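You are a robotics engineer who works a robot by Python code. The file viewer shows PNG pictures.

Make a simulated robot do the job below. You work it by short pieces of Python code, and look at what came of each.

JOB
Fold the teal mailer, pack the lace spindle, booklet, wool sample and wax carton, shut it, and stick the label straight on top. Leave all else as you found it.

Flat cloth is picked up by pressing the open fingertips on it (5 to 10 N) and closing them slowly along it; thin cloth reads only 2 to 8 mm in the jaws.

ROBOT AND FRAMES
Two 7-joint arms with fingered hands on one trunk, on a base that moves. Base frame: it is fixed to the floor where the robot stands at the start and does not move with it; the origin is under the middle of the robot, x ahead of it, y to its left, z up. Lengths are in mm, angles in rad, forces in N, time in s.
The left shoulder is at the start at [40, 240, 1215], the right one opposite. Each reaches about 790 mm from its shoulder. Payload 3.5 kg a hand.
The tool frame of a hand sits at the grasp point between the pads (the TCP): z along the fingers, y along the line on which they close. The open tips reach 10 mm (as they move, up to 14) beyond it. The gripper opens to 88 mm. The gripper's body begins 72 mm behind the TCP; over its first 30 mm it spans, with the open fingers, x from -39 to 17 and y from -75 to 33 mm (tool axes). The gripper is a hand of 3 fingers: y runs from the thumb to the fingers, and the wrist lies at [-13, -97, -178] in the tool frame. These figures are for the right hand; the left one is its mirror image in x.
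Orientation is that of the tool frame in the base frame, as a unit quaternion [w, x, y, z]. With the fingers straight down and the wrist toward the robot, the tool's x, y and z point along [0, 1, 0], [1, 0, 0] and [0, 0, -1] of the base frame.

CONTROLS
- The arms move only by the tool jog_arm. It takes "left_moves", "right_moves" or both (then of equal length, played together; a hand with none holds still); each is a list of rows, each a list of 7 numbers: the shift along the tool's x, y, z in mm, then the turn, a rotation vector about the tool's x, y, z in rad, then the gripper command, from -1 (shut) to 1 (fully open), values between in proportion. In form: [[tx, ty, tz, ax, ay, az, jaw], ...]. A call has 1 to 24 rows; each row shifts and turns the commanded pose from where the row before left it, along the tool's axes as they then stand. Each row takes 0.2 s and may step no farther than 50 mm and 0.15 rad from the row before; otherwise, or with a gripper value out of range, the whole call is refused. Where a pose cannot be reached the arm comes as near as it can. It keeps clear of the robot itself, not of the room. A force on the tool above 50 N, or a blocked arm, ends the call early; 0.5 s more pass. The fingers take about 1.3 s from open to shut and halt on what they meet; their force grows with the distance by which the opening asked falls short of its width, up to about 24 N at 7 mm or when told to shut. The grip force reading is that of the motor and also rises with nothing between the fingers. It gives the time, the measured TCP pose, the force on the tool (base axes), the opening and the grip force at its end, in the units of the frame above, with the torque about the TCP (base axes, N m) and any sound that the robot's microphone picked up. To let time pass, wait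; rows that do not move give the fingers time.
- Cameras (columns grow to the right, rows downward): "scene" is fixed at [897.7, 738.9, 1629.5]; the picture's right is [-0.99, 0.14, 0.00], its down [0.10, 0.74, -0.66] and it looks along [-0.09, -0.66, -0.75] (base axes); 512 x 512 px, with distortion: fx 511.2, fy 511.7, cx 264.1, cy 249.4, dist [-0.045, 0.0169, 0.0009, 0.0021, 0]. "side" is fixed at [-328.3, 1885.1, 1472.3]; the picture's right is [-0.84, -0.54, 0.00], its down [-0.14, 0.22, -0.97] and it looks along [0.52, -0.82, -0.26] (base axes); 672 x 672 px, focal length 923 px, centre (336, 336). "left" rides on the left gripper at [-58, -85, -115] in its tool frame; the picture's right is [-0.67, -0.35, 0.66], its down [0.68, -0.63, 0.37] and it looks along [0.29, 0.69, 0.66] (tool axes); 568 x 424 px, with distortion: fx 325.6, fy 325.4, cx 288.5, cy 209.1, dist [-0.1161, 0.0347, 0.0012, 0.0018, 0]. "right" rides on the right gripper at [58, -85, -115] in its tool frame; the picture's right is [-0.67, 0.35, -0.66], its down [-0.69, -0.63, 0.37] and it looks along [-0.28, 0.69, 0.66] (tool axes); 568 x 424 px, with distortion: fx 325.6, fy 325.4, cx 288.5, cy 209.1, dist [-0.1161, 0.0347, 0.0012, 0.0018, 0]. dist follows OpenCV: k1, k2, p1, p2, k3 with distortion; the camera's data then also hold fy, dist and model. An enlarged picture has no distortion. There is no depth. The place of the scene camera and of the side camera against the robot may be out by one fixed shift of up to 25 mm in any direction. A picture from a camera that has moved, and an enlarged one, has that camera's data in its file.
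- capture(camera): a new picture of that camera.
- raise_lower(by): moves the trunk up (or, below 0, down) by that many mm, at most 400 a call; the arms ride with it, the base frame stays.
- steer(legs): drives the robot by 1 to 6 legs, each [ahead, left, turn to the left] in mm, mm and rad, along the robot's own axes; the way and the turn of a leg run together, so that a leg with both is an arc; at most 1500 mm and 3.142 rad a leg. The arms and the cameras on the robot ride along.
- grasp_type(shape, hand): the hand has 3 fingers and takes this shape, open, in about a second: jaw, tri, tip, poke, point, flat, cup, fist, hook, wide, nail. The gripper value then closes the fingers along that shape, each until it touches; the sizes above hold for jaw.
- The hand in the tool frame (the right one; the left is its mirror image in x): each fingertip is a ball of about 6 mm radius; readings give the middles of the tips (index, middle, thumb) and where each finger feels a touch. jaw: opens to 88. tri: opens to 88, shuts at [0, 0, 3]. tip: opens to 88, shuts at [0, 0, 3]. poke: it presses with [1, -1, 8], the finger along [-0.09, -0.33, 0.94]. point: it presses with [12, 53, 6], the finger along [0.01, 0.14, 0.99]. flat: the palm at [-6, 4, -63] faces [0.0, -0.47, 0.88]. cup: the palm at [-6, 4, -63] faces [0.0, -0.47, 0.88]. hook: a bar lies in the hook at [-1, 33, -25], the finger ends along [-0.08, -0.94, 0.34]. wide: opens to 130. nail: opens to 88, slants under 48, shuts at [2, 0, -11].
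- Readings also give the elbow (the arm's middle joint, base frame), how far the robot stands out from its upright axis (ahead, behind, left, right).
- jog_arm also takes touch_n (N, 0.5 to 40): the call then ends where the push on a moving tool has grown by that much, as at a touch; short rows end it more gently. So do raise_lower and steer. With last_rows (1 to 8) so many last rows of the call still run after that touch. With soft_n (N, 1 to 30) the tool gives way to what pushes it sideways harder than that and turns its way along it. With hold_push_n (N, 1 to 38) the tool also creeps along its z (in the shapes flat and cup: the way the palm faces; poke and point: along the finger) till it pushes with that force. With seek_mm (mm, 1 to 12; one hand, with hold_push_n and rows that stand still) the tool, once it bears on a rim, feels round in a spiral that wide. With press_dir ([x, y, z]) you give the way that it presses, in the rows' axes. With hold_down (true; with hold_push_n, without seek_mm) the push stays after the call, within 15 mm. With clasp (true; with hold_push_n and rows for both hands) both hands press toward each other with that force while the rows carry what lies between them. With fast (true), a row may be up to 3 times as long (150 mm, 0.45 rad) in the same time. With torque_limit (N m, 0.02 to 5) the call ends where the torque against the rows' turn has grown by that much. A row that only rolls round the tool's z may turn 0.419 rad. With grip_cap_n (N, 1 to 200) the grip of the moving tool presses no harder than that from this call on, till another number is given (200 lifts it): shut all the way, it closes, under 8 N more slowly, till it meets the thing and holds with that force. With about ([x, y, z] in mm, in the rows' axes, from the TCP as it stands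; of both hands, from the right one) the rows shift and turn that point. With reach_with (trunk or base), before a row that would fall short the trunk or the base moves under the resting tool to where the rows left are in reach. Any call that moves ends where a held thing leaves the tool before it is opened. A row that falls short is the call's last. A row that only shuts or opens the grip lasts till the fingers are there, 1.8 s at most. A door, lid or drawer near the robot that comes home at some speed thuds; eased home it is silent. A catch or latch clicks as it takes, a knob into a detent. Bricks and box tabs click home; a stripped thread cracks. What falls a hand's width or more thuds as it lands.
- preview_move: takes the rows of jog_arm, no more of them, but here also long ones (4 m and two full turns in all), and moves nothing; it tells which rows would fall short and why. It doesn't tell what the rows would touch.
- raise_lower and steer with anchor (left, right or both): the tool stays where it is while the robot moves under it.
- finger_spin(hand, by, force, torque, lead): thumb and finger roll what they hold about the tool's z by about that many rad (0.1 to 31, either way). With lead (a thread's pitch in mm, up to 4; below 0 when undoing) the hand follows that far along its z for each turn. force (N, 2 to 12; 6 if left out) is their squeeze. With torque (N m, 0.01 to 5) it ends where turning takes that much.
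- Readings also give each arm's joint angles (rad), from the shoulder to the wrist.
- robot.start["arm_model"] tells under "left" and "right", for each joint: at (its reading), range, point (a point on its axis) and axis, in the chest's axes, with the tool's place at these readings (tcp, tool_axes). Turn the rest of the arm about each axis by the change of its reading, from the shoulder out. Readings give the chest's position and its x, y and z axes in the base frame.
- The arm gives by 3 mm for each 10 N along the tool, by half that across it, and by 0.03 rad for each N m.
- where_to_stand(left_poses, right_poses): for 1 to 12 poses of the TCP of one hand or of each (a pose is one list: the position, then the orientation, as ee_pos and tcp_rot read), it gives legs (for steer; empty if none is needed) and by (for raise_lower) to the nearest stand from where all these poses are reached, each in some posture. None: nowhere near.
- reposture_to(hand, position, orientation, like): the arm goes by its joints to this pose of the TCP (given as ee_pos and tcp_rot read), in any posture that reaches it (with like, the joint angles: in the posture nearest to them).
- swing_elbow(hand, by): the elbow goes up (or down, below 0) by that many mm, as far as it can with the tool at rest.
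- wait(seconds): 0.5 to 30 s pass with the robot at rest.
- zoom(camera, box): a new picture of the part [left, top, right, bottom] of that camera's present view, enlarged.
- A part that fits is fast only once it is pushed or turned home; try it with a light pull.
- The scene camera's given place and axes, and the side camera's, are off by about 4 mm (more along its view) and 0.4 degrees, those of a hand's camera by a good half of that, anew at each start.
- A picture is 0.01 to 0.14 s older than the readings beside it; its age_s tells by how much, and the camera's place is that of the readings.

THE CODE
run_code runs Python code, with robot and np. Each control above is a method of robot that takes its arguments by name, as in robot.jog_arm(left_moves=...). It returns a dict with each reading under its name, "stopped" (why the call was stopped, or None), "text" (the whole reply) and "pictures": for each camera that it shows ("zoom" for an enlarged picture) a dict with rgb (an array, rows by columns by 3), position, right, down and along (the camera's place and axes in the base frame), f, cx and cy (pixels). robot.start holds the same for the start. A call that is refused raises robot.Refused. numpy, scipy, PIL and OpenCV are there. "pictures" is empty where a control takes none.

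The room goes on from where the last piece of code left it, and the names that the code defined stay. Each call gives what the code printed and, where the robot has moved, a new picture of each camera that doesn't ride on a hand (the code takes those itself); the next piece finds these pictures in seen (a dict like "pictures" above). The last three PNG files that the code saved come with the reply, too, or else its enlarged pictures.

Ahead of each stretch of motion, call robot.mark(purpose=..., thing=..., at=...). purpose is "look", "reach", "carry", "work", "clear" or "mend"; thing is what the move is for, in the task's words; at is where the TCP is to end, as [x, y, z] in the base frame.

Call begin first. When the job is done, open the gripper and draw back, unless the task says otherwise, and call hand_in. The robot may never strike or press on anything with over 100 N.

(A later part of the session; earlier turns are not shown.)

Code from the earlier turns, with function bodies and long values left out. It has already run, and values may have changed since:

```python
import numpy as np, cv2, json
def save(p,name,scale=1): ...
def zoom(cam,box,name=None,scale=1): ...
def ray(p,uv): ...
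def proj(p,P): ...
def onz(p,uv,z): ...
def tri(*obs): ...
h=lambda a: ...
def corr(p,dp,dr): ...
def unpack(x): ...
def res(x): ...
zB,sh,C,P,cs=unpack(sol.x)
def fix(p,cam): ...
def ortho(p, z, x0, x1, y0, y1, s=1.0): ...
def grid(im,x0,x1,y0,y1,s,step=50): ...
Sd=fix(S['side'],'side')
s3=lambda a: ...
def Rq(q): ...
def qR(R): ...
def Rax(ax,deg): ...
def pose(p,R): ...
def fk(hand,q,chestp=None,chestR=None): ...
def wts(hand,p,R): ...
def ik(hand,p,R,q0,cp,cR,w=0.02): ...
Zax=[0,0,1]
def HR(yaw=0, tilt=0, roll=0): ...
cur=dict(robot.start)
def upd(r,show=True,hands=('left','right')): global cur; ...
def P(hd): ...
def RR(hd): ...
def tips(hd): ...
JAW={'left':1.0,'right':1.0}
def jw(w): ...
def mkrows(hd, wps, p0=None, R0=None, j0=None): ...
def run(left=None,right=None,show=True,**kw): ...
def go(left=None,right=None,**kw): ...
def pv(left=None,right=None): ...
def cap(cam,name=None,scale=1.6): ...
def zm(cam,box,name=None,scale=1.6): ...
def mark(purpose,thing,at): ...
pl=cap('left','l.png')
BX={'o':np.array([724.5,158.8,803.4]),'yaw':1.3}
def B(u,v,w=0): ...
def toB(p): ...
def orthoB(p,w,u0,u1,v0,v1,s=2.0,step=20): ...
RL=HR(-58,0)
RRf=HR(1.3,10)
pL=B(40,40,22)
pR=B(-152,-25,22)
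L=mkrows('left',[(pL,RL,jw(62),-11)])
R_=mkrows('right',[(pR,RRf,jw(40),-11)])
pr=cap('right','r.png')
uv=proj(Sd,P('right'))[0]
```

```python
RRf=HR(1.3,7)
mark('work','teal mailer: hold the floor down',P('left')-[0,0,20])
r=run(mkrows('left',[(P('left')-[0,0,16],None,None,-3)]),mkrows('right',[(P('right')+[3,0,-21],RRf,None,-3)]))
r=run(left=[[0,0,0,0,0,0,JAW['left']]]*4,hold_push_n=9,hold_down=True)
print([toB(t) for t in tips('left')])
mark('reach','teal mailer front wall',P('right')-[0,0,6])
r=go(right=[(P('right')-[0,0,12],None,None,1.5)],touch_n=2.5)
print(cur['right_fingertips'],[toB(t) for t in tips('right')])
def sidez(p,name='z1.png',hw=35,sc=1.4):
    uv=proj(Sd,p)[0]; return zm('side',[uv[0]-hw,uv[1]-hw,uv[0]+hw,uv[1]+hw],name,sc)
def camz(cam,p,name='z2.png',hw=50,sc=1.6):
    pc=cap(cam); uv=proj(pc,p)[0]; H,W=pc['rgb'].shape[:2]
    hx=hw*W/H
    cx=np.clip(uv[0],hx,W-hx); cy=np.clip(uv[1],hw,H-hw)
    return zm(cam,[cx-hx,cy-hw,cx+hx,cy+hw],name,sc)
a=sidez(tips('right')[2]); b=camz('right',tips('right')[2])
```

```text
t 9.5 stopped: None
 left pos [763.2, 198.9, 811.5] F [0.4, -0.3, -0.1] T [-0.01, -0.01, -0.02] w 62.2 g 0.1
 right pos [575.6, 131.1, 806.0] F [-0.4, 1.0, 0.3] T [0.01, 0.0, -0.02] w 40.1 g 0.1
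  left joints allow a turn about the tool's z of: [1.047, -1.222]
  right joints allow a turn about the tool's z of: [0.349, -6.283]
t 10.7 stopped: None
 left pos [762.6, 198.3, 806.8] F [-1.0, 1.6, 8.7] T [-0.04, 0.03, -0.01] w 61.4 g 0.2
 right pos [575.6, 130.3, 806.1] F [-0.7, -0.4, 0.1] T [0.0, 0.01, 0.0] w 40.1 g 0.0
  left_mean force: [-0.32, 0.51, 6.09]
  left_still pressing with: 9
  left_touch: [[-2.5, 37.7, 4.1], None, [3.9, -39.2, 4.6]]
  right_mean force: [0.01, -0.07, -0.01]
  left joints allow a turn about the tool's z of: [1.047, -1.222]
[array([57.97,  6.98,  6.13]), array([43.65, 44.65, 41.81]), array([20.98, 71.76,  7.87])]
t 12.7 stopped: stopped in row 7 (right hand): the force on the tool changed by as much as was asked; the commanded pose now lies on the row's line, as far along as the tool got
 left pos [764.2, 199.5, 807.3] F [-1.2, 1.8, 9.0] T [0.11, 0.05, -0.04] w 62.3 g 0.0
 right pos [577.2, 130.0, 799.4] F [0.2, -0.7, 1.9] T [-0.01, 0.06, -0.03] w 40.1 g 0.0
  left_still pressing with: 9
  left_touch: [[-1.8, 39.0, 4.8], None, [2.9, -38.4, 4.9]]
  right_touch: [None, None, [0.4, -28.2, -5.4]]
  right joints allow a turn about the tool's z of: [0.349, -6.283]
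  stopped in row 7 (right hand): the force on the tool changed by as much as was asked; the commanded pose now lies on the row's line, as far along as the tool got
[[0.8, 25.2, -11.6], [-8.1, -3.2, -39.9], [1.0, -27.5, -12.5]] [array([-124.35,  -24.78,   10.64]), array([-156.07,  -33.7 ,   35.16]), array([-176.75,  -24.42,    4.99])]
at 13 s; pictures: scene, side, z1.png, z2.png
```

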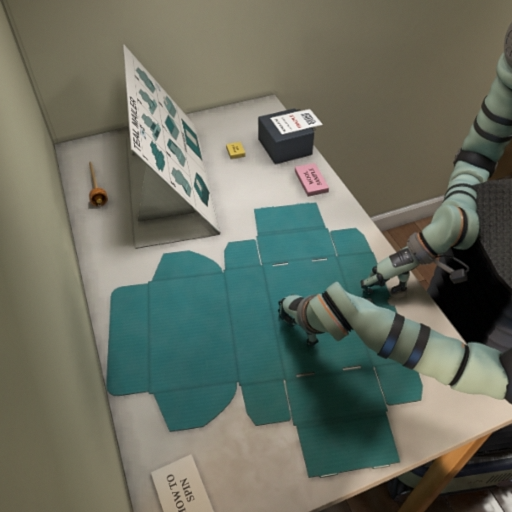

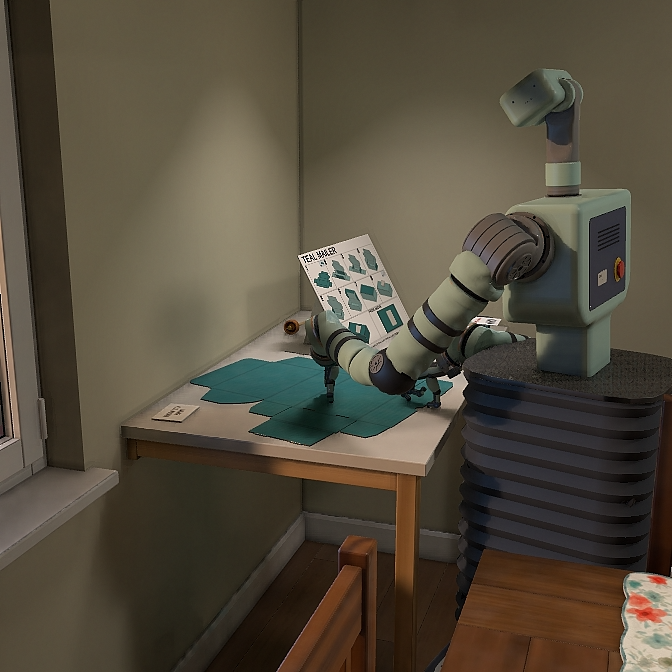

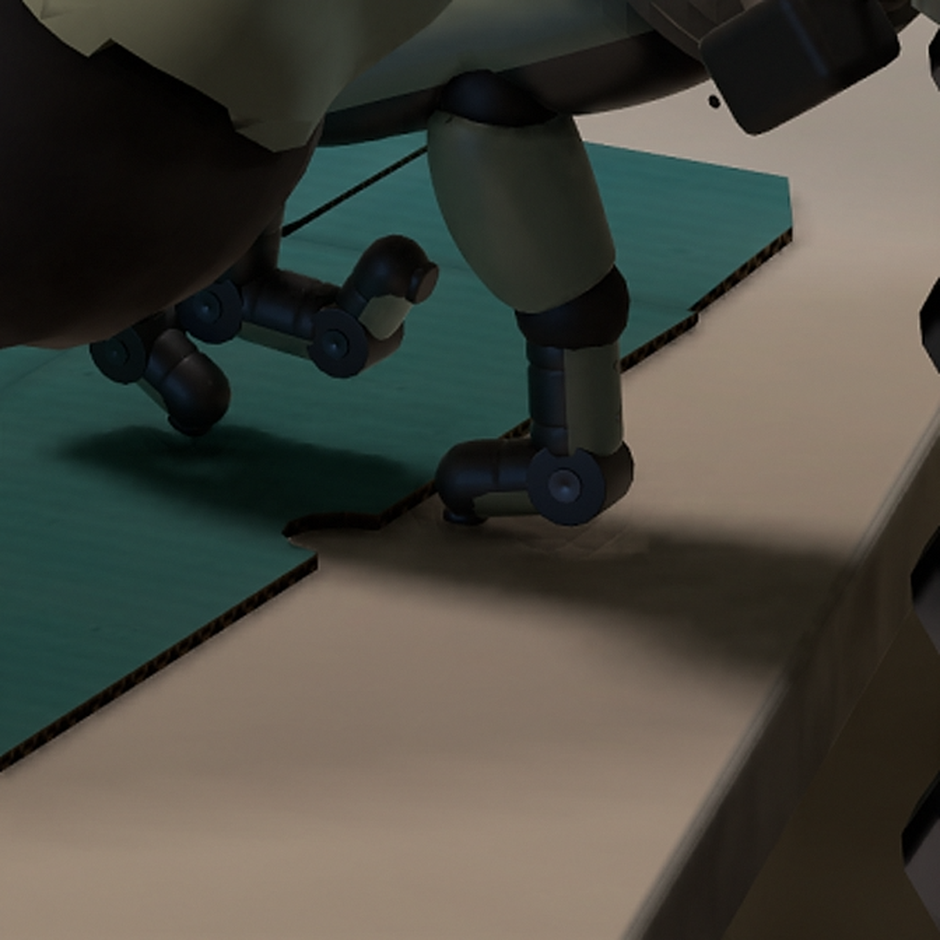

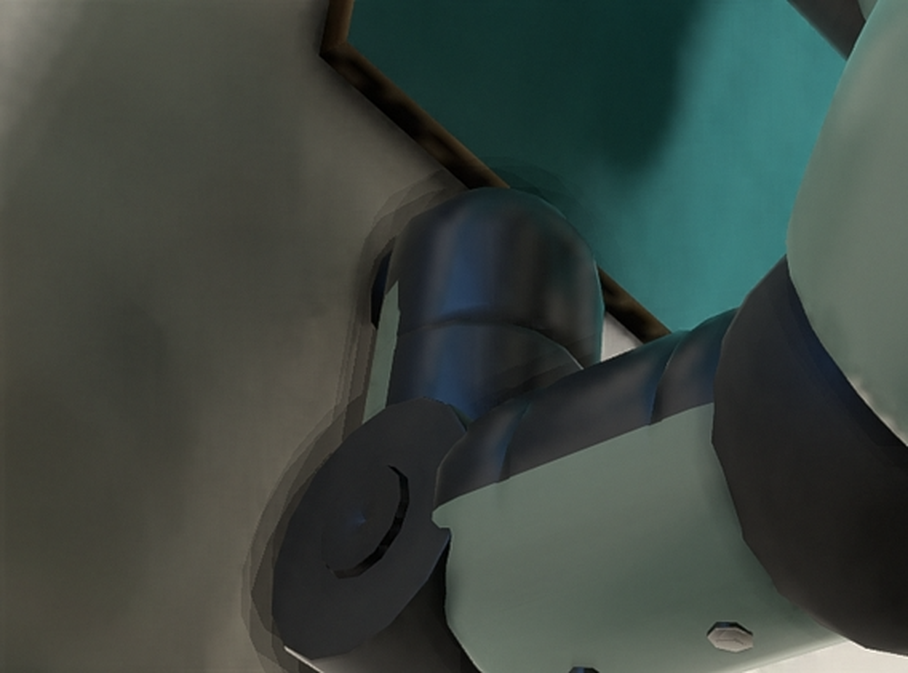

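```python
U=Rax(Zax,BX['yaw'])@np.array([1.,0,0]); V=Rax(Zax,BX['yaw'])@np.array([0,1.,0]); W=np.array([0,0,1.])
mark('work','teal mailer front wall',P('right')+U*10)
r=go(right=[(P('right')+U*14+W*0.3,None,None,1.75)],touch_n=4.5)
print(cur['right_fingertips'],[toB(t) for t in tips('right')])
a=sidez(tips('right')[2]); b=camz('right',tips('right')[2])
```

```text
t 14.7 stopped: stopped in row 8 (right hand): the force on the tool changed by as much as was asked; the commanded pose now lies on the row's line, as far along as the tool got
 left pos [765.2, 199.1, 808.0] F [1.0, 1.2, 9.3] T [0.03, 0.03, 0.07] w 62.0 g 0.1
 right pos [583.8, 131.3, 799.6] F [-0.7, 0.1, 0.2] T [0.0, 0.0, -0.02] w 40.2 g 0.1
  left_still pressing with: 9
  left_touch: [[-2.1, 39.2, 3.5], None, [4.1, -37.9, 4.7]]
  right_touch: [None, None, [-0.8, -22.9, -5.9]]
  right joints allow a turn about the tool's z of: [0.349, -6.283]
  stopped in row 8 (right hand): the force on the tool changed by as much as was asked; the commanded pose now lies on the row's line, as far along as the tool got
[[0.8, 25.2, -11.6], [-8.1, -3.2, -39.9], [0.4, -26.8, -10.9]] [array([-117.72,  -23.63,   10.84]), array([-149.44,  -32.55,   35.36]), array([-169.23,  -23.86,    3.69])]
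at 15 s; pictures: scene, side, z1.png, z2.png
```

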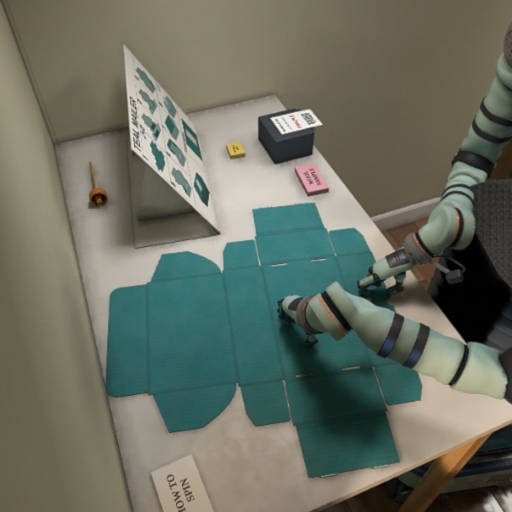

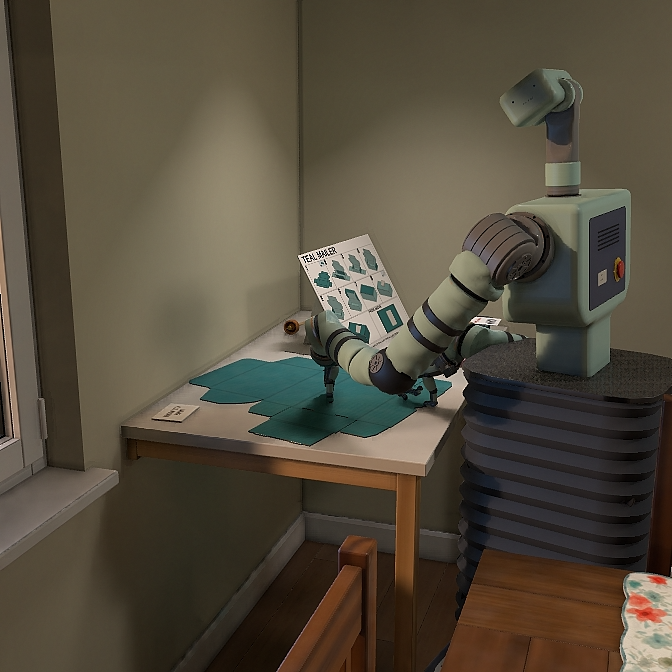

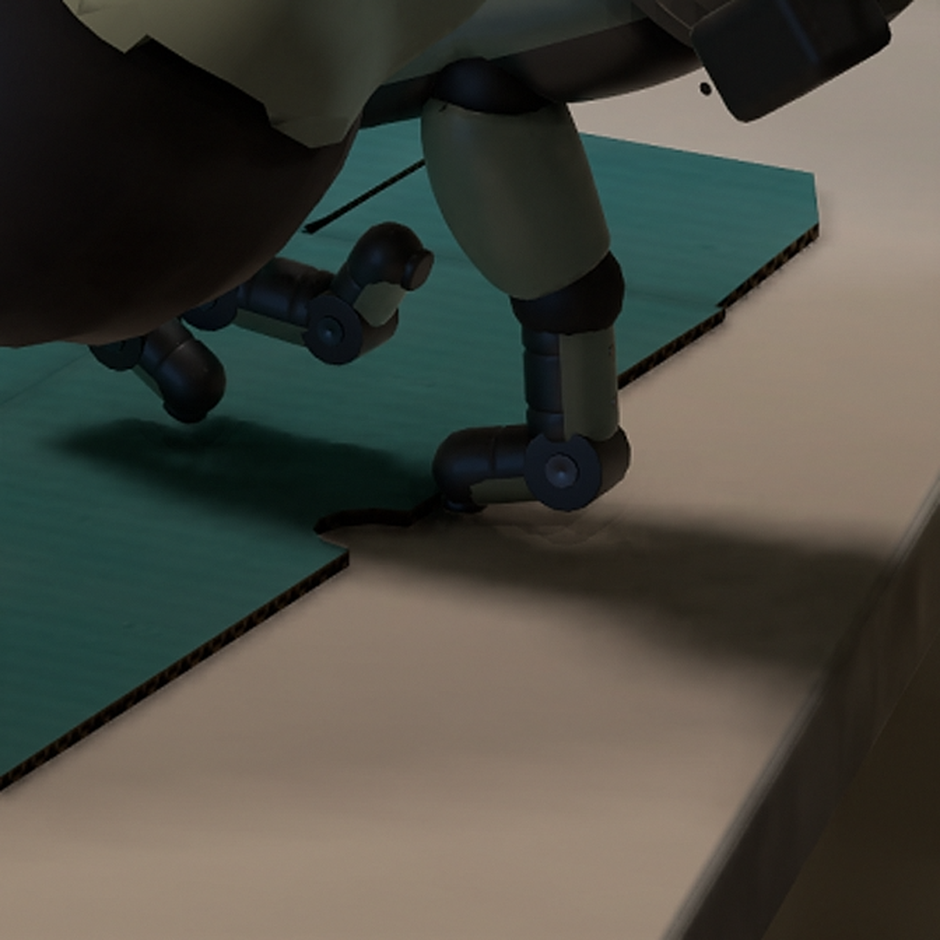

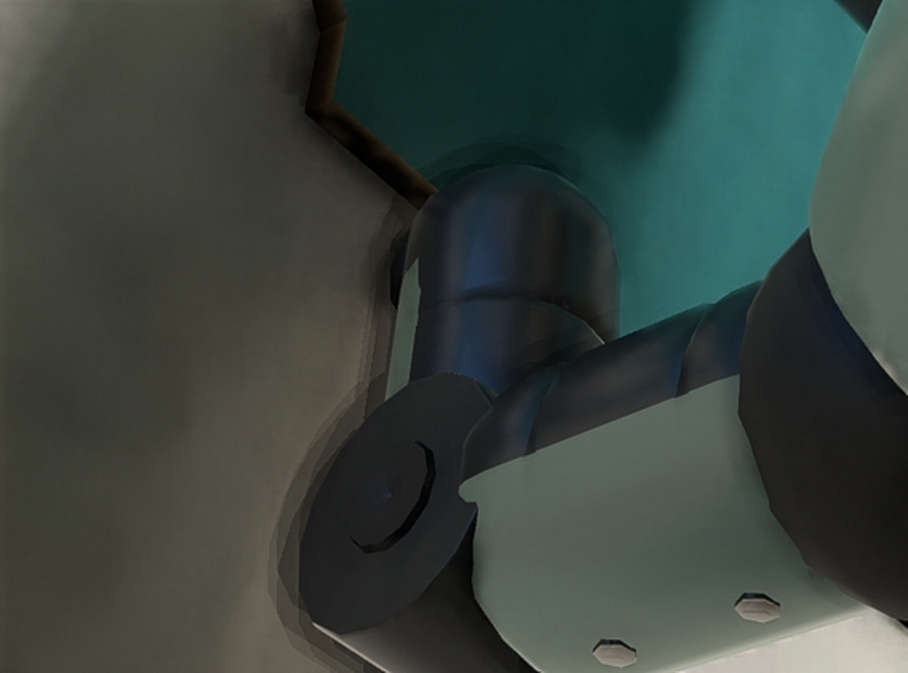

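```python
p0=P('right')
mark('work','teal mailer front wall',p0+U*5.5+W*15)
wp=[(p0+U*a+W*b,None,None,-1) for a,b in [(1.5,0),(2.3,1.5),(3,4),(3.6,8),(4.4,12),(5.2,16)]]
r=go(right=wp)
print(cur['right_fingertips'],[toB(t) for t in tips('right')])
a=sidez(tips('right')[2]); b=camz('right',tips('right')[2])
```

```text
t 16.4 stopped: None
 left pos [765.5, 198.9, 808.4] F [2.2, -0.1, 9.7] T [0.05, 0.02, 0.0] w 62.5 g 0.0
 right pos [589.4, 131.4, 815.6] F [-0.7, -0.7, 0.0] T [0.01, -0.01, -0.01] w 40.2 g 0.1
  left_still pressing with: 9
  left_touch: [[-3.5, 37.0, 5.0], None, [3.2, -38.2, 4.9]]
  right joints allow a turn about the tool's z of: [0.349, -6.283]
[[0.8, 25.2, -11.6], [-8.1, -3.2, -39.9], [0.1, -26.1, -12.1]] [array([-112.12,  -23.65,   26.84]), array([-143.84,  -32.58,   51.36]), array([-163.09,  -24.2 ,   20.96])]
at 16 s; pictures: scene, side, z1.png, z2.png
```

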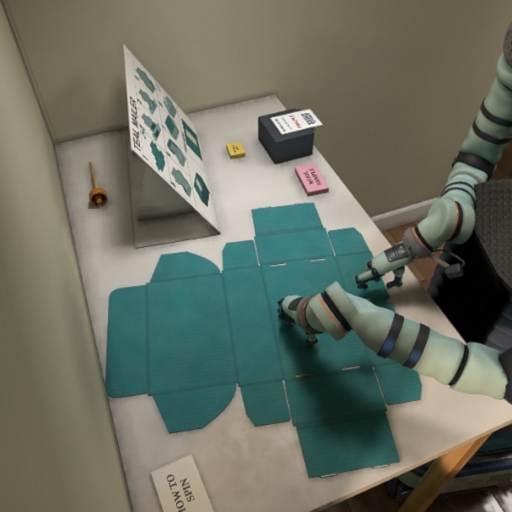

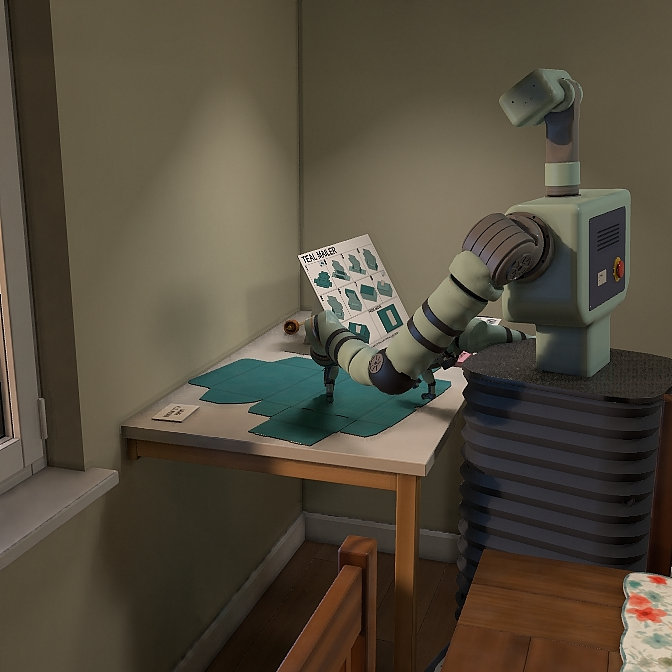

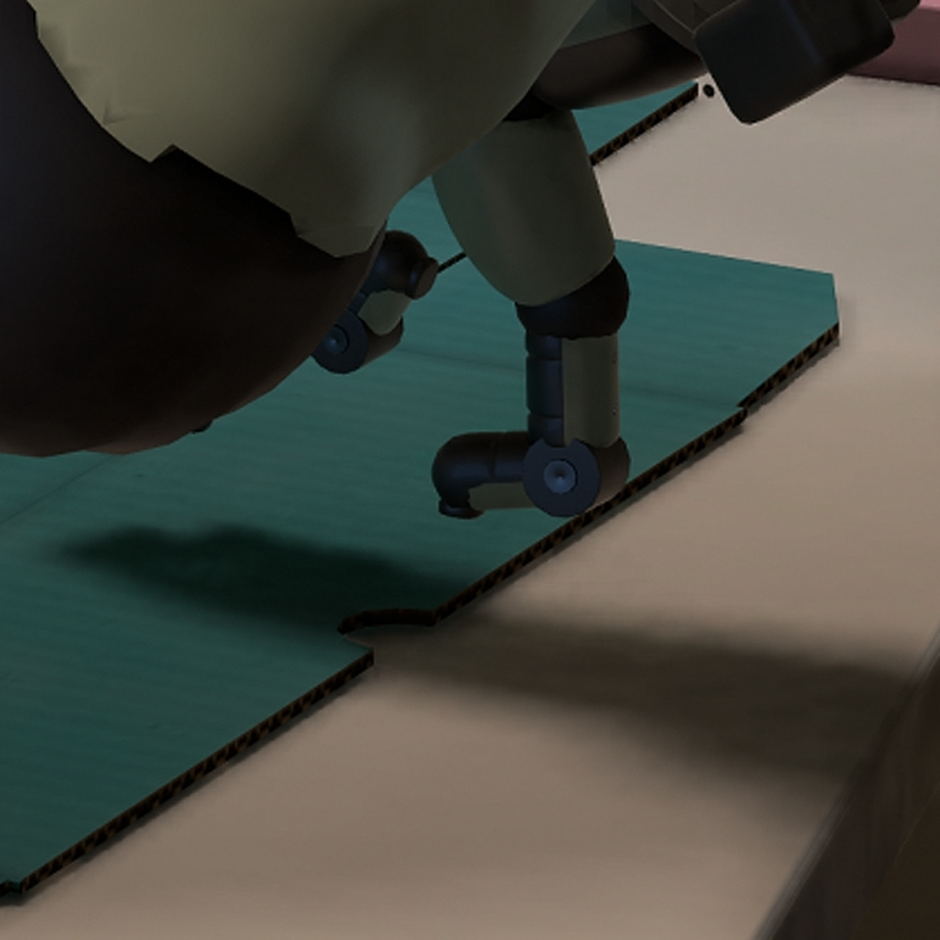

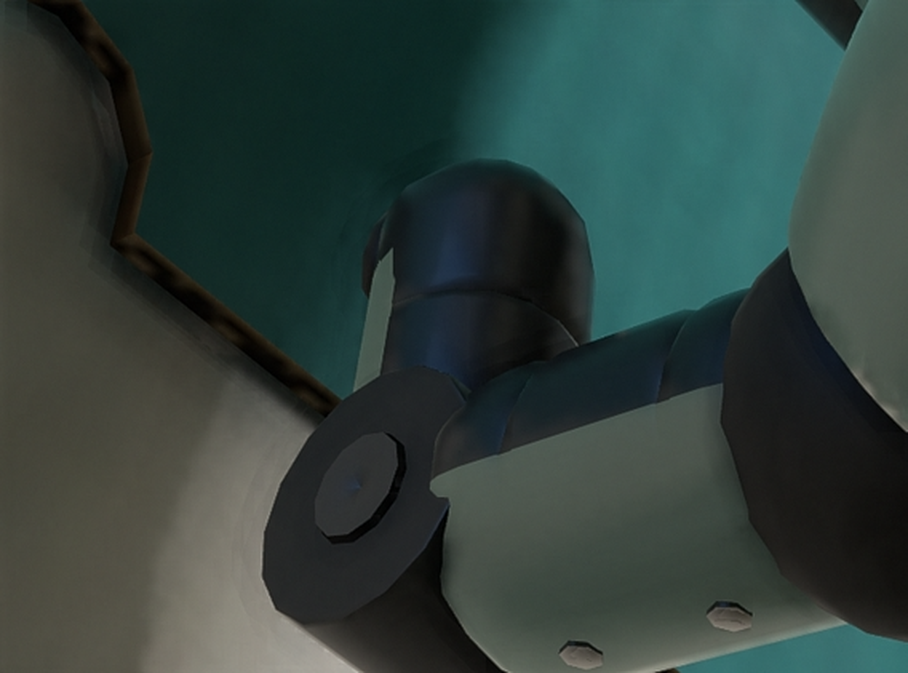

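```python
# jointed model: panels in flat coordinates (u,v), w=0 is the top (inner) face; hinges at mid thickness
def mir(poly): return [(u,-v) for u,v in poly]
PAN={}
PAN['floor']=(None,None,None,[(-81.5,-138.5),(81.5,-138.5),(81.5,138.5),(-81.5,138.5)])
notch=[(-164+11*np.cos(a),11*np.sin(a)) for a in np.linspace(np.pi/2,-np.pi/2,7)]
PAN['front']=('floor',(-81.5,0),(0,1,0),[(-81.5,-134.5),(-81.5,134.5),(-164,136)]+notch+[(-164,-136)])
PAN['back']=('floor',(81.5,0),(0,-1,0),[(81.5,-134.5),(81.5,134.5),(165,136),(165,-136)])
PAN['lid']=('back',(165,0),(0,-1,0),[(165,-127),(165,127),(325,127),(325,-127)])
PAN['tuck']=('lid',(325,0),(0,-1,0),[(325,-122.5),(325,122.5),(383,122.5),(396,117),(401.5,104),(401.5,-104),(396,-117),(383,-122.5)])
ear=[(84.5,134.5),(84.5,208),(88,212),(146.5,212),(158.5,188),(162.5,134.5)]
flap=[(168,127),(170,140),(176,155),(188,170),(208,186),(236,201),(292,201),(318,127)]
for s,n in((1,'L'),(-1,'R')):
    m=(lambda p:p) if s==1 else mir
    PAN['ef'+n]=('front',(0,134.5*s),(s,0,0),m([(-u,v) for u,v in ear]))
    PAN['eb'+n]=('back',(0,134.5*s),(s,0,0),m(ear))
    PAN['fl'+n]=('lid',(0,127*s),(s,0,0),m(flap))
    PAN['s'+n]=('floor',(0,138.5*s),(s,0,0),m([(-82.5,138.5),(82.5,138.5),(82.5,222),(-82.5,222)]))
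    PAN['t'+n]=('s'+n,(0,222*s),(s,0,0),m([(-79,222),(79,222),(79,229.5),(-79,229.5)]))
    PAN['i'+n]=('t'+n,(0,229.5*s),(s,0,0),m([(-79,229.5),(79,229.5),(75.5,309.5),(59,309.5),(57,313),(30,313),(28,309.5),(-28,309.5),(-30,313),(-57,313),(-59,309.5),(-75.5,309.5)]))
ANG={k:0.0 for k in PAN if k!='floor'}
def frames(ang=None,bx=None):
    ang=ANG if ang is None else ang; bx=BX if bx is None else bx
    T={}
    for k,(par,pt,ax,poly) in PAN.items():
        if par is None: T[k]=(Rax(Zax,bx['yaw'])@bx.get('tilt',np.eye(3)),np.array(bx['o'],float)); continue
        Rp,tp=T[par]; Rl=Rax(ax,ang[k]); c=np.array([pt[0],pt[1],-1.5])
        T[k]=(Rp@Rl, tp+Rp@(c-Rl@c))
    return T
def PP(k,u,v,w=0,ang=None,bx=None):
    R,t=frames(ang,bx)[k]; return R@np.array([u,v,w],float)+t
def polys(ang=None,bx=None,w=0):
    T=frames(ang,bx)
    return {k:np.c_[np.array(PAN[k][3],float),np.full(len(PAN[k][3]),w)]@T[k][0].T+T[k][1] for k in PAN}
def overlay(p,name,scale=2,ang=None,bx=None,gain=1.3,only=None):
    im=cv2.resize(np.clip(p['rgb']*gain,0,255).astype(np.uint8),None,fx=scale,fy=scale,interpolation=cv2.INTER_CUBIC)
    for k,Q in polys(ang,bx,-1.5).items():
        if only and k not in only: continue
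        for a,b in zip(Q,np.roll(Q,-1,0)):
            L=a+np.linspace(0,1,12)[:,None]*(b-a)
            D=(L-p['position']); z=D@p['along']
            ok=(z>20)&(np.linalg.norm(D,axis=1)<z*1.75)
            if ok.sum()<2: continue
            uv=(proj(p,L[ok])*scale-0.5)*16
            cv2.polylines(im,[uv.round().astype(np.int32)],False,(255,60,60),1,cv2.LINE_AA,4)
    save(im,name)
def classes(p):
    hsv=cv2.cvtColor(cv2.GaussianBlur(p['rgb'],(3,3),0),cv2.COLOR_RGB2HSV).astype(int)
    H,S_,V_=hsv[...,0],hsv[...,1],hsv[...,2]
    teal=(H>=72)&(H<=100)&(S_>95)&(V_>25)
    table=(S_<75)&(V_>85)&((H<45)|(S_<25))
    return teal,table
from scipy.optimize import minimize
def fitbox(pics,free,verbose=True,roi=25):
    data=[]
    def sil(p,Q,ss=2):
        m=np.zeros((p['rgb'].shape[0]*ss,p['rgb'].shape[1]*ss),np.uint8)
        for Qk in Q:
            for q in Qk.values():
                cv2.fillPoly(m,[((proj(p,q)*ss-0.5)*16).round().astype(np.int32)],255,cv2.LINE_8,4)
        return cv2.resize(m,p['rgb'].shape[1::-1],interpolation=cv2.INTER_AREA)/255.
    for p in pics:
        te,ta=classes(p); m=sil(p,[polys()])>0.5
        R_=cv2.dilate(m.astype(np.uint8),np.ones((2*roi+1,2*roi+1),np.uint8))>0
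        data.append((p,te&R_,ta&R_))
    def setp(x):
        bx=dict(BX); bx['o']=BX['o'].copy(); ang=dict(ANG)
        for f,v in zip(free,x):
            if f=='x': bx['o'][0]+=v
            elif f=='y': bx['o'][1]+=v
            elif f=='yaw': bx['yaw']+=v*0.25
            else: ang[f]+=v
        return ang,bx
    def cost(x):
        ang,bx=setp(x); Q=[polys(ang,bx,-0.5),polys(ang,bx,-2)]; c=0
        for p,te,ta in data:
            m=sil(p,Q); c+=m[ta].sum()+(1-m[te]).sum()
        return c
    n=len(free)
    s=minimize(cost,np.zeros(n),method='Nelder-Mead',options={'initial_simplex':np.r_[np.zeros((1,n)),np.eye(n)*4],'xatol':0.1,'fatol':1,'maxfev':120*n})
    ang,bx=setp(s.x); ANG.update(ang); BX.update(bx)
    global U,V
    U=Rax(Zax,BX['yaw'])@np.array([1.,0,0]); V=Rax(Zax,BX['yaw'])@np.array([0,1.,0])
    if verbose: print('fit',BX['o'],round(BX['yaw'],2),{k:round(v,1) for k,v in ANG.items() if v},'cost',round(s.fun))
BX0={'o':BX['o'].copy(),'yaw':BX['yaw']}
fitbox([cs[2]],['x','y','yaw'])
Zs=zm('scene',[90,170,440,512])
fitbox([Zs],['x','y','yaw'])
overlay(Zs,'z1.png')
print(cur['left_fingertips'],[toB(t) for t in tips('left')],cur['left_tcp_rot'],qR(RL))
```

```text
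fit [724.53 158.35 803.4 ] 1.44 {} cost 318
fit [727.7  158.12 803.4 ] 1.91 {} cost 1641
[[-0.1, 37.2, -1.8], [7.1, -2.9, -38.4], [0.3, -38.1, -2.4]] [array([57.58,  7.19,  6.77]), array([43.72, 45.44, 43.43]), array([20.41, 72.67,  7.43])] [-0.001, 0.962, 0.274, 0.002] [0.0, 0.9612616959383189, 0.2756373558169991, 0.0]
at 16 s; pictures: z1.png
```

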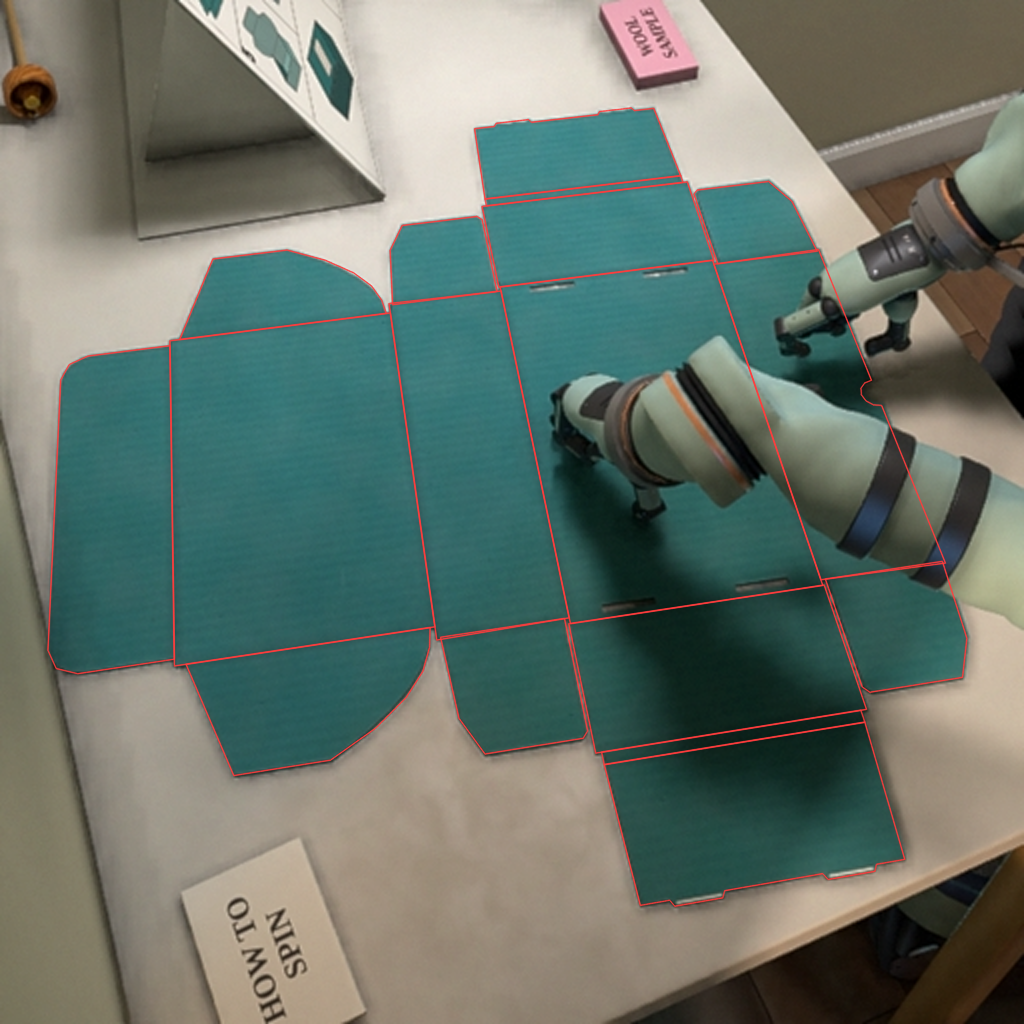

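```python
def tipto(hd,i,target,R=None):
    # TCP position that puts fingertip i at target (base frame)
    R=RR(hd) if R is None else R
    return np.array(target)-R@np.array(cur[hd+'_fingertips'][i])
def rep(hd,i=None):
    print(hd,'tips(tool)',cur[hd+'_fingertips'],'in box frame',[toB(t).round(1) for t in tips(hd)])
still=lambda hd,n=2:[[0,0,0,0,0,0,JAW[hd]]]*n
mark('mend','teal mailer front wall',tipto('right',2,B(-166,-24,3.6)))
rows=mkrows('right',[(tipto('right',2,B(-172,-24,10)),None,None,-1),(tipto('right',2,B(-172,-24,4)),None,None,-1),(tipto('right',2,B(-171,-24,3.4)),None,None,-1),(tipto('right',2,B(-165.5,-24,3.6)),None,None,-3)])
r=run(right=rows+still('right',3)); rep('right'); rep('left')
a=sidez(tips('right')[2],hw=25); b=camz('right',tips('right')[2])
```

```text
t 18.7 stopped: None
 left pos [763.1, 198.5, 807.2] F [2.5, 1.3, 8.3] T [0.15, 0.05, -0.02] w 62.0 g 0.1
 right pos [587.8, 127.7, 799.4] F [-7.0, -1.5, 2.5] T [0.0, 0.0, 0.0] w 41.2 g 0.1
  left_mean force: [1.88, 0.87, 9.41]
  left_still pressing with: 9
  left_touch: [[-1.9, 38.8, 4.7], None, [2.9, -38.2, 4.1]]
  right_mean force: [-5.94, -0.99, 2.93]
  right_touch: [None, None, [0.8, -23.0, -7.3]]
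  right joints allow a turn about the tool's z of: [0.349, -6.283]
right tips(tool) [[0.8, 25.2, -11.6], [-8.1, -3.2, -39.9], [1.1, -27.6, -12.1]] in box frame [array([-117.3,  -25.2,   10.6]), array([-149.1,  -33.8,   35.2]), array([-169.7,  -24.3,    4.6])]
left tips(tool) [[-0.1, 37.2, -1.8], [7.1, -2.9, -38.4], [0.3, -38.1, -2.4]] in box frame [array([55.2,  6.9,  5.6]), array([41.3, 45.2, 42.2]), array([18. , 72.4,  6.2])]
at 19 s; pictures: scene, side, z1.png, z2.png
```

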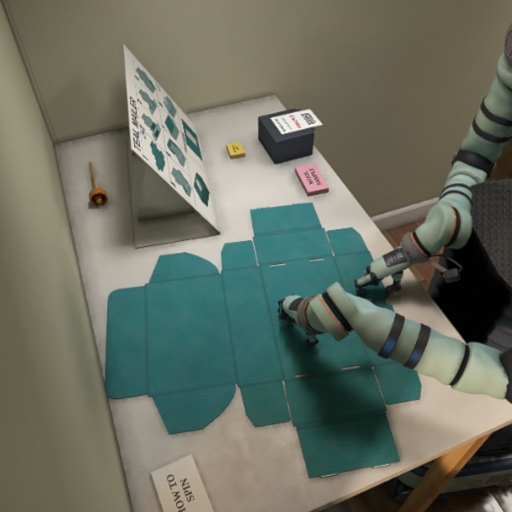

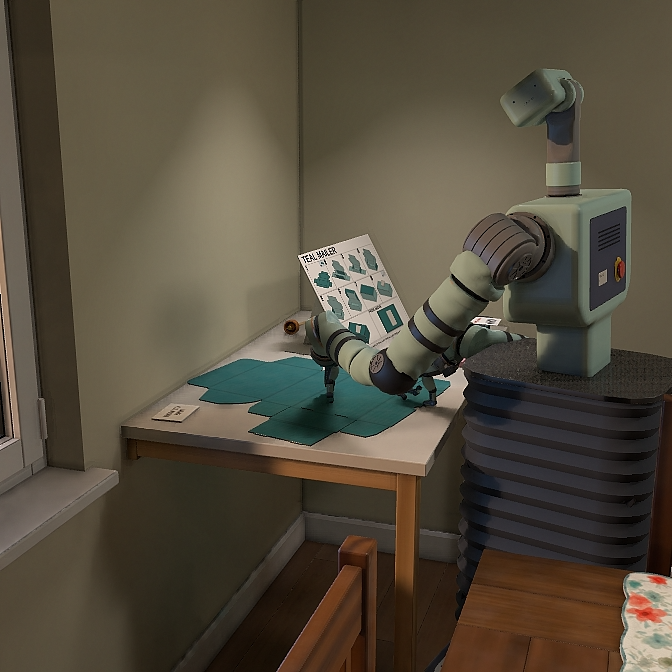

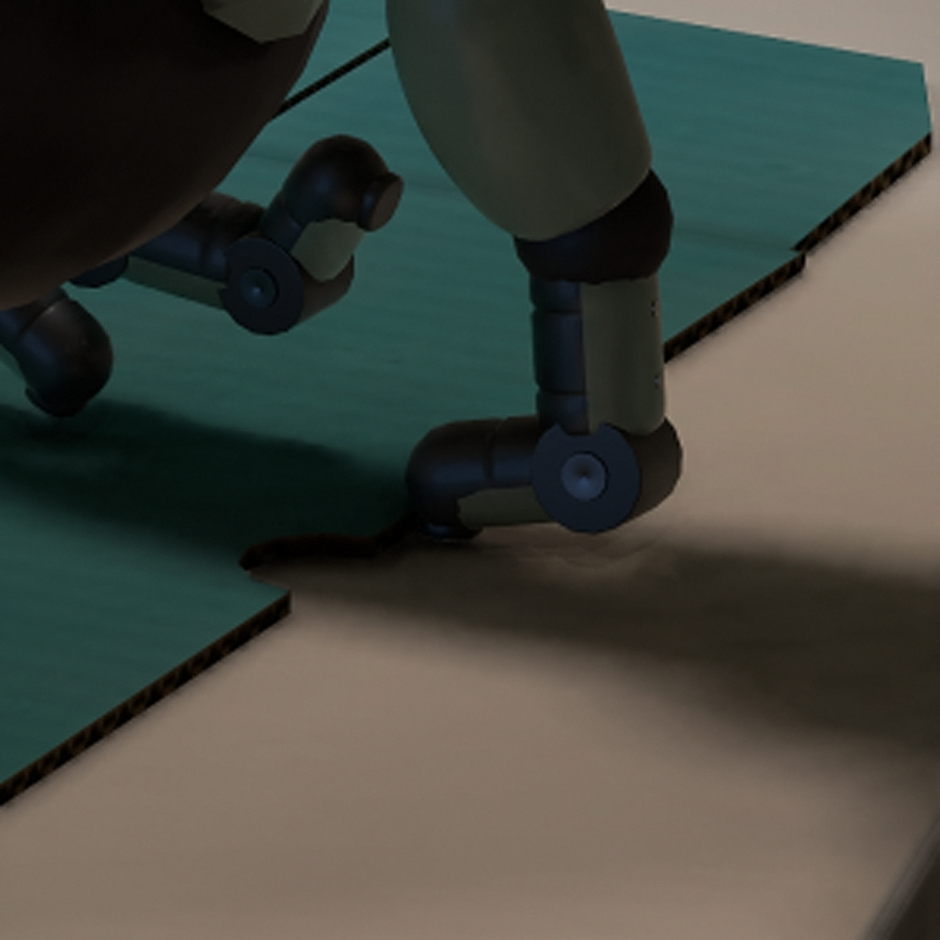

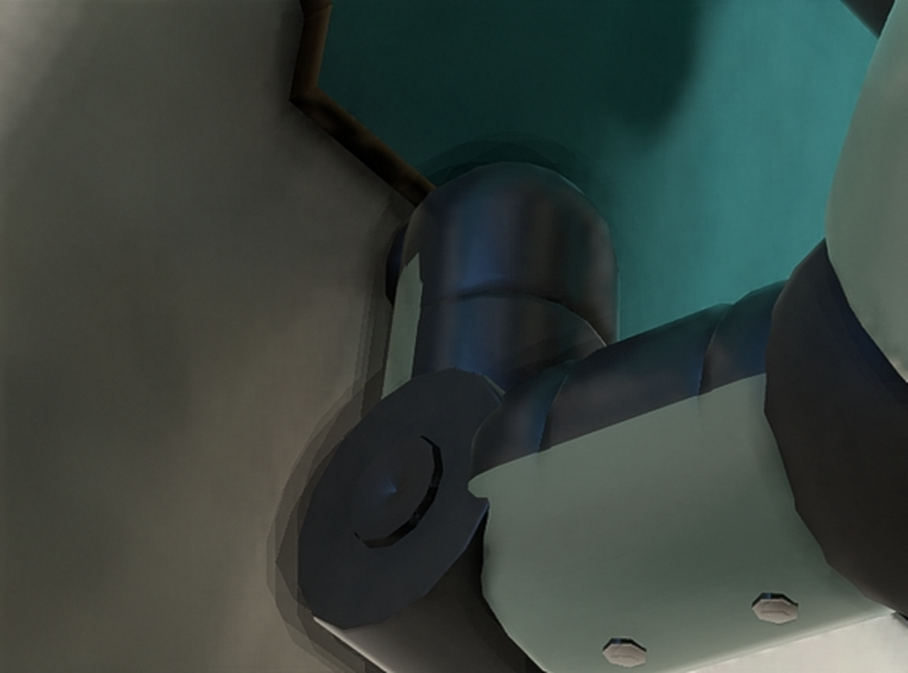

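```python
def rel(hd,ds,jaw=None):
    R=RR(hd); j=JAW[hd] if jaw is None else jaw
    return [[float(v) for v in R.T@np.array(d,float)]+[0,0,0,j] for d in ds]
mark('work','teal mailer front wall',P('right')+W*6)
r=run(right=rel('right',[U*0.3+W*2]*3)+still('right',2)); rep('right')
a=sidez(tips('right')[2],hw=25); b=camz('right',tips('right')[2])
```

```text
t 20.2 stopped: None
 left pos [763.0, 198.1, 807.5] F [-0.1, 0.7, 8.8] T [0.15, 0.06, 0.04] w 62.0 g 0.1
 right pos [587.6, 128.8, 802.4] F [-6.0, -3.1, -0.9] T [0.02, -0.03, 0.03] w 41.2 g 0.1
  left_mean force: [0.56, 0.11, 9.4]
  left_still pressing with: 9
  left_touch: [[-3.0, 39.4, 5.1], None, [2.8, -38.6, 5.7]]
  right_mean force: [-6.05, -2.6, -0.62]
  right_touch: [None, None, [-2.2, -23.3, -4.0]]
  right joints allow a turn about the tool's z of: [0.349, -6.283]
right tips(tool) [[0.8, 25.2, -11.6], [-8.1, -3.2, -39.9], [1.1, -27.6, -12.1]] in box frame [array([-117.4,  -24.1,   13.6]), array([-149.2,  -32.6,   38.2]), array([-169.9,  -23.2,    7.6])]
at 20 s; pictures: scene, side, z1.png, z2.png
```

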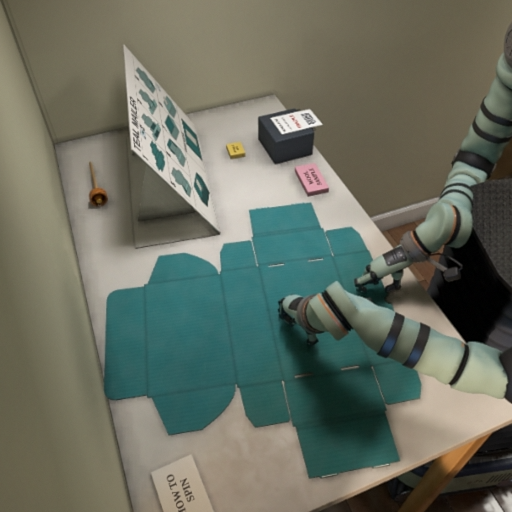

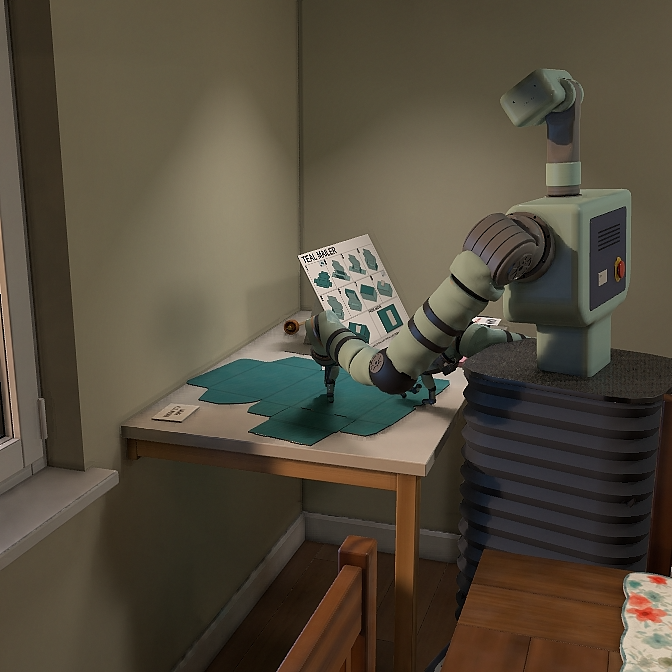

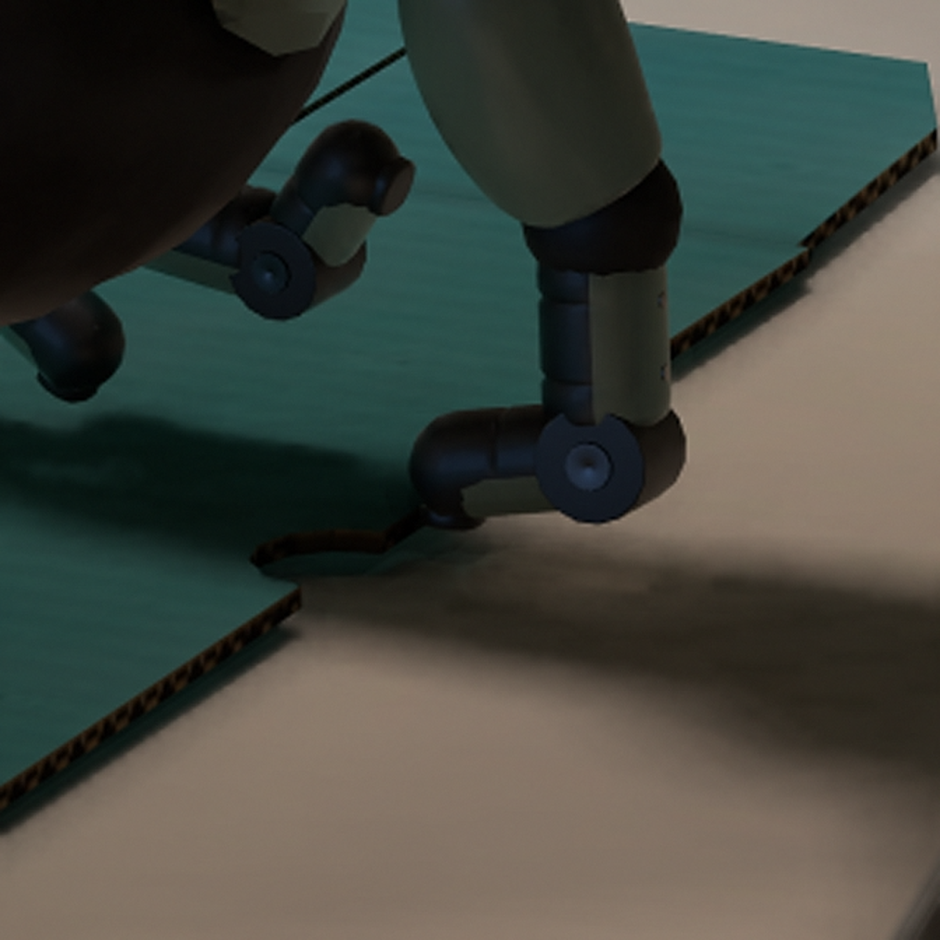

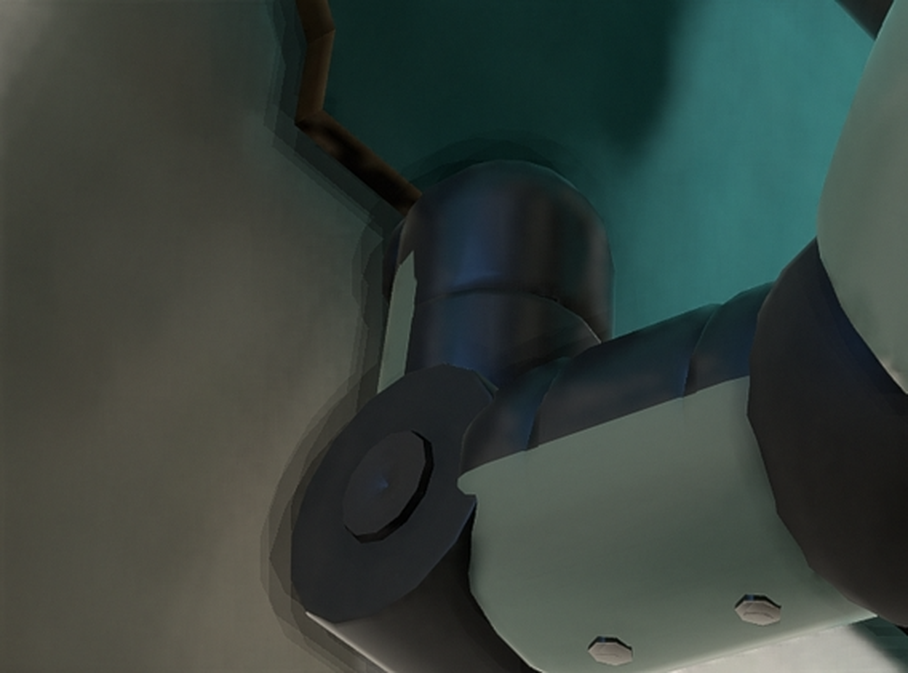

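```python
ANG['front']=3
Zs=zm('scene',[90,170,440,512]); fitbox([Zs],['x','y','yaw'])
t=toB(tips('right')[2]); print(t)
r0=np.hypot(t[0]+81.5,t[2]+1.5); a0=np.degrees(np.arctan2(t[2]+1.5,-(t[0]+81.5))); print(r0,a0)
def arcpt(a,r,v): return B(-81.5-r*np.cos(np.radians(a)),v,-1.5+r*np.sin(np.radians(a)))
As=[a0,10,15,21,28,35,42,49,56,63,70]
pts=[arcpt(a,r0-min(1.0,(a-a0)/15),t[1]) for a in As]
mark('work','teal mailer front wall',P('right')+pts[-1]-pts[0])
r=run(right=rel('right',np.diff(pts,axis=0))+still('right',2)); rep('right')
a=sidez(tips('right')[2],hw=55); b=cap('right','r.png')
```

```text
fit [730.62 158.44 803.4 ] 2.56 {'front': 3} cost 1652
[-173.06  -21.46    7.58]
92.01198055436453 5.6622954319476255
t 23.1 stopped: None
 left pos [762.8, 198.2, 807.1] F [-1.4, 1.0, 9.3] T [-0.02, 0.03, 0.02] w 61.7 g 0.1
 right pos [651.0, 130.9, 880.4] F [-0.2, -0.4, 0.1] T [0.01, -0.02, 0.02] w 40.3 g 0.1
  left_mean force: [-2.16, -0.25, 8.52]
  left_still pressing with: 9
  left_touch: [[-2.0, 38.2, 4.4], None, [4.6, -37.7, 3.2]]
  right_mean force: [0.22, -0.15, 0.15]
  right joints allow a turn about the tool's z of: [0.349, -5.585]
right tips(tool) [[0.8, 25.2, -11.6], [-8.1, -3.2, -39.9], [1.0, -27.9, -11.8]] in box frame [array([-57.2, -23.7,  91.6]), array([-89. , -32. , 116.2]), array([-109.9,  -22.3,   85.3])]
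at 23 s; pictures: scene, side, z1.png, r.png
```

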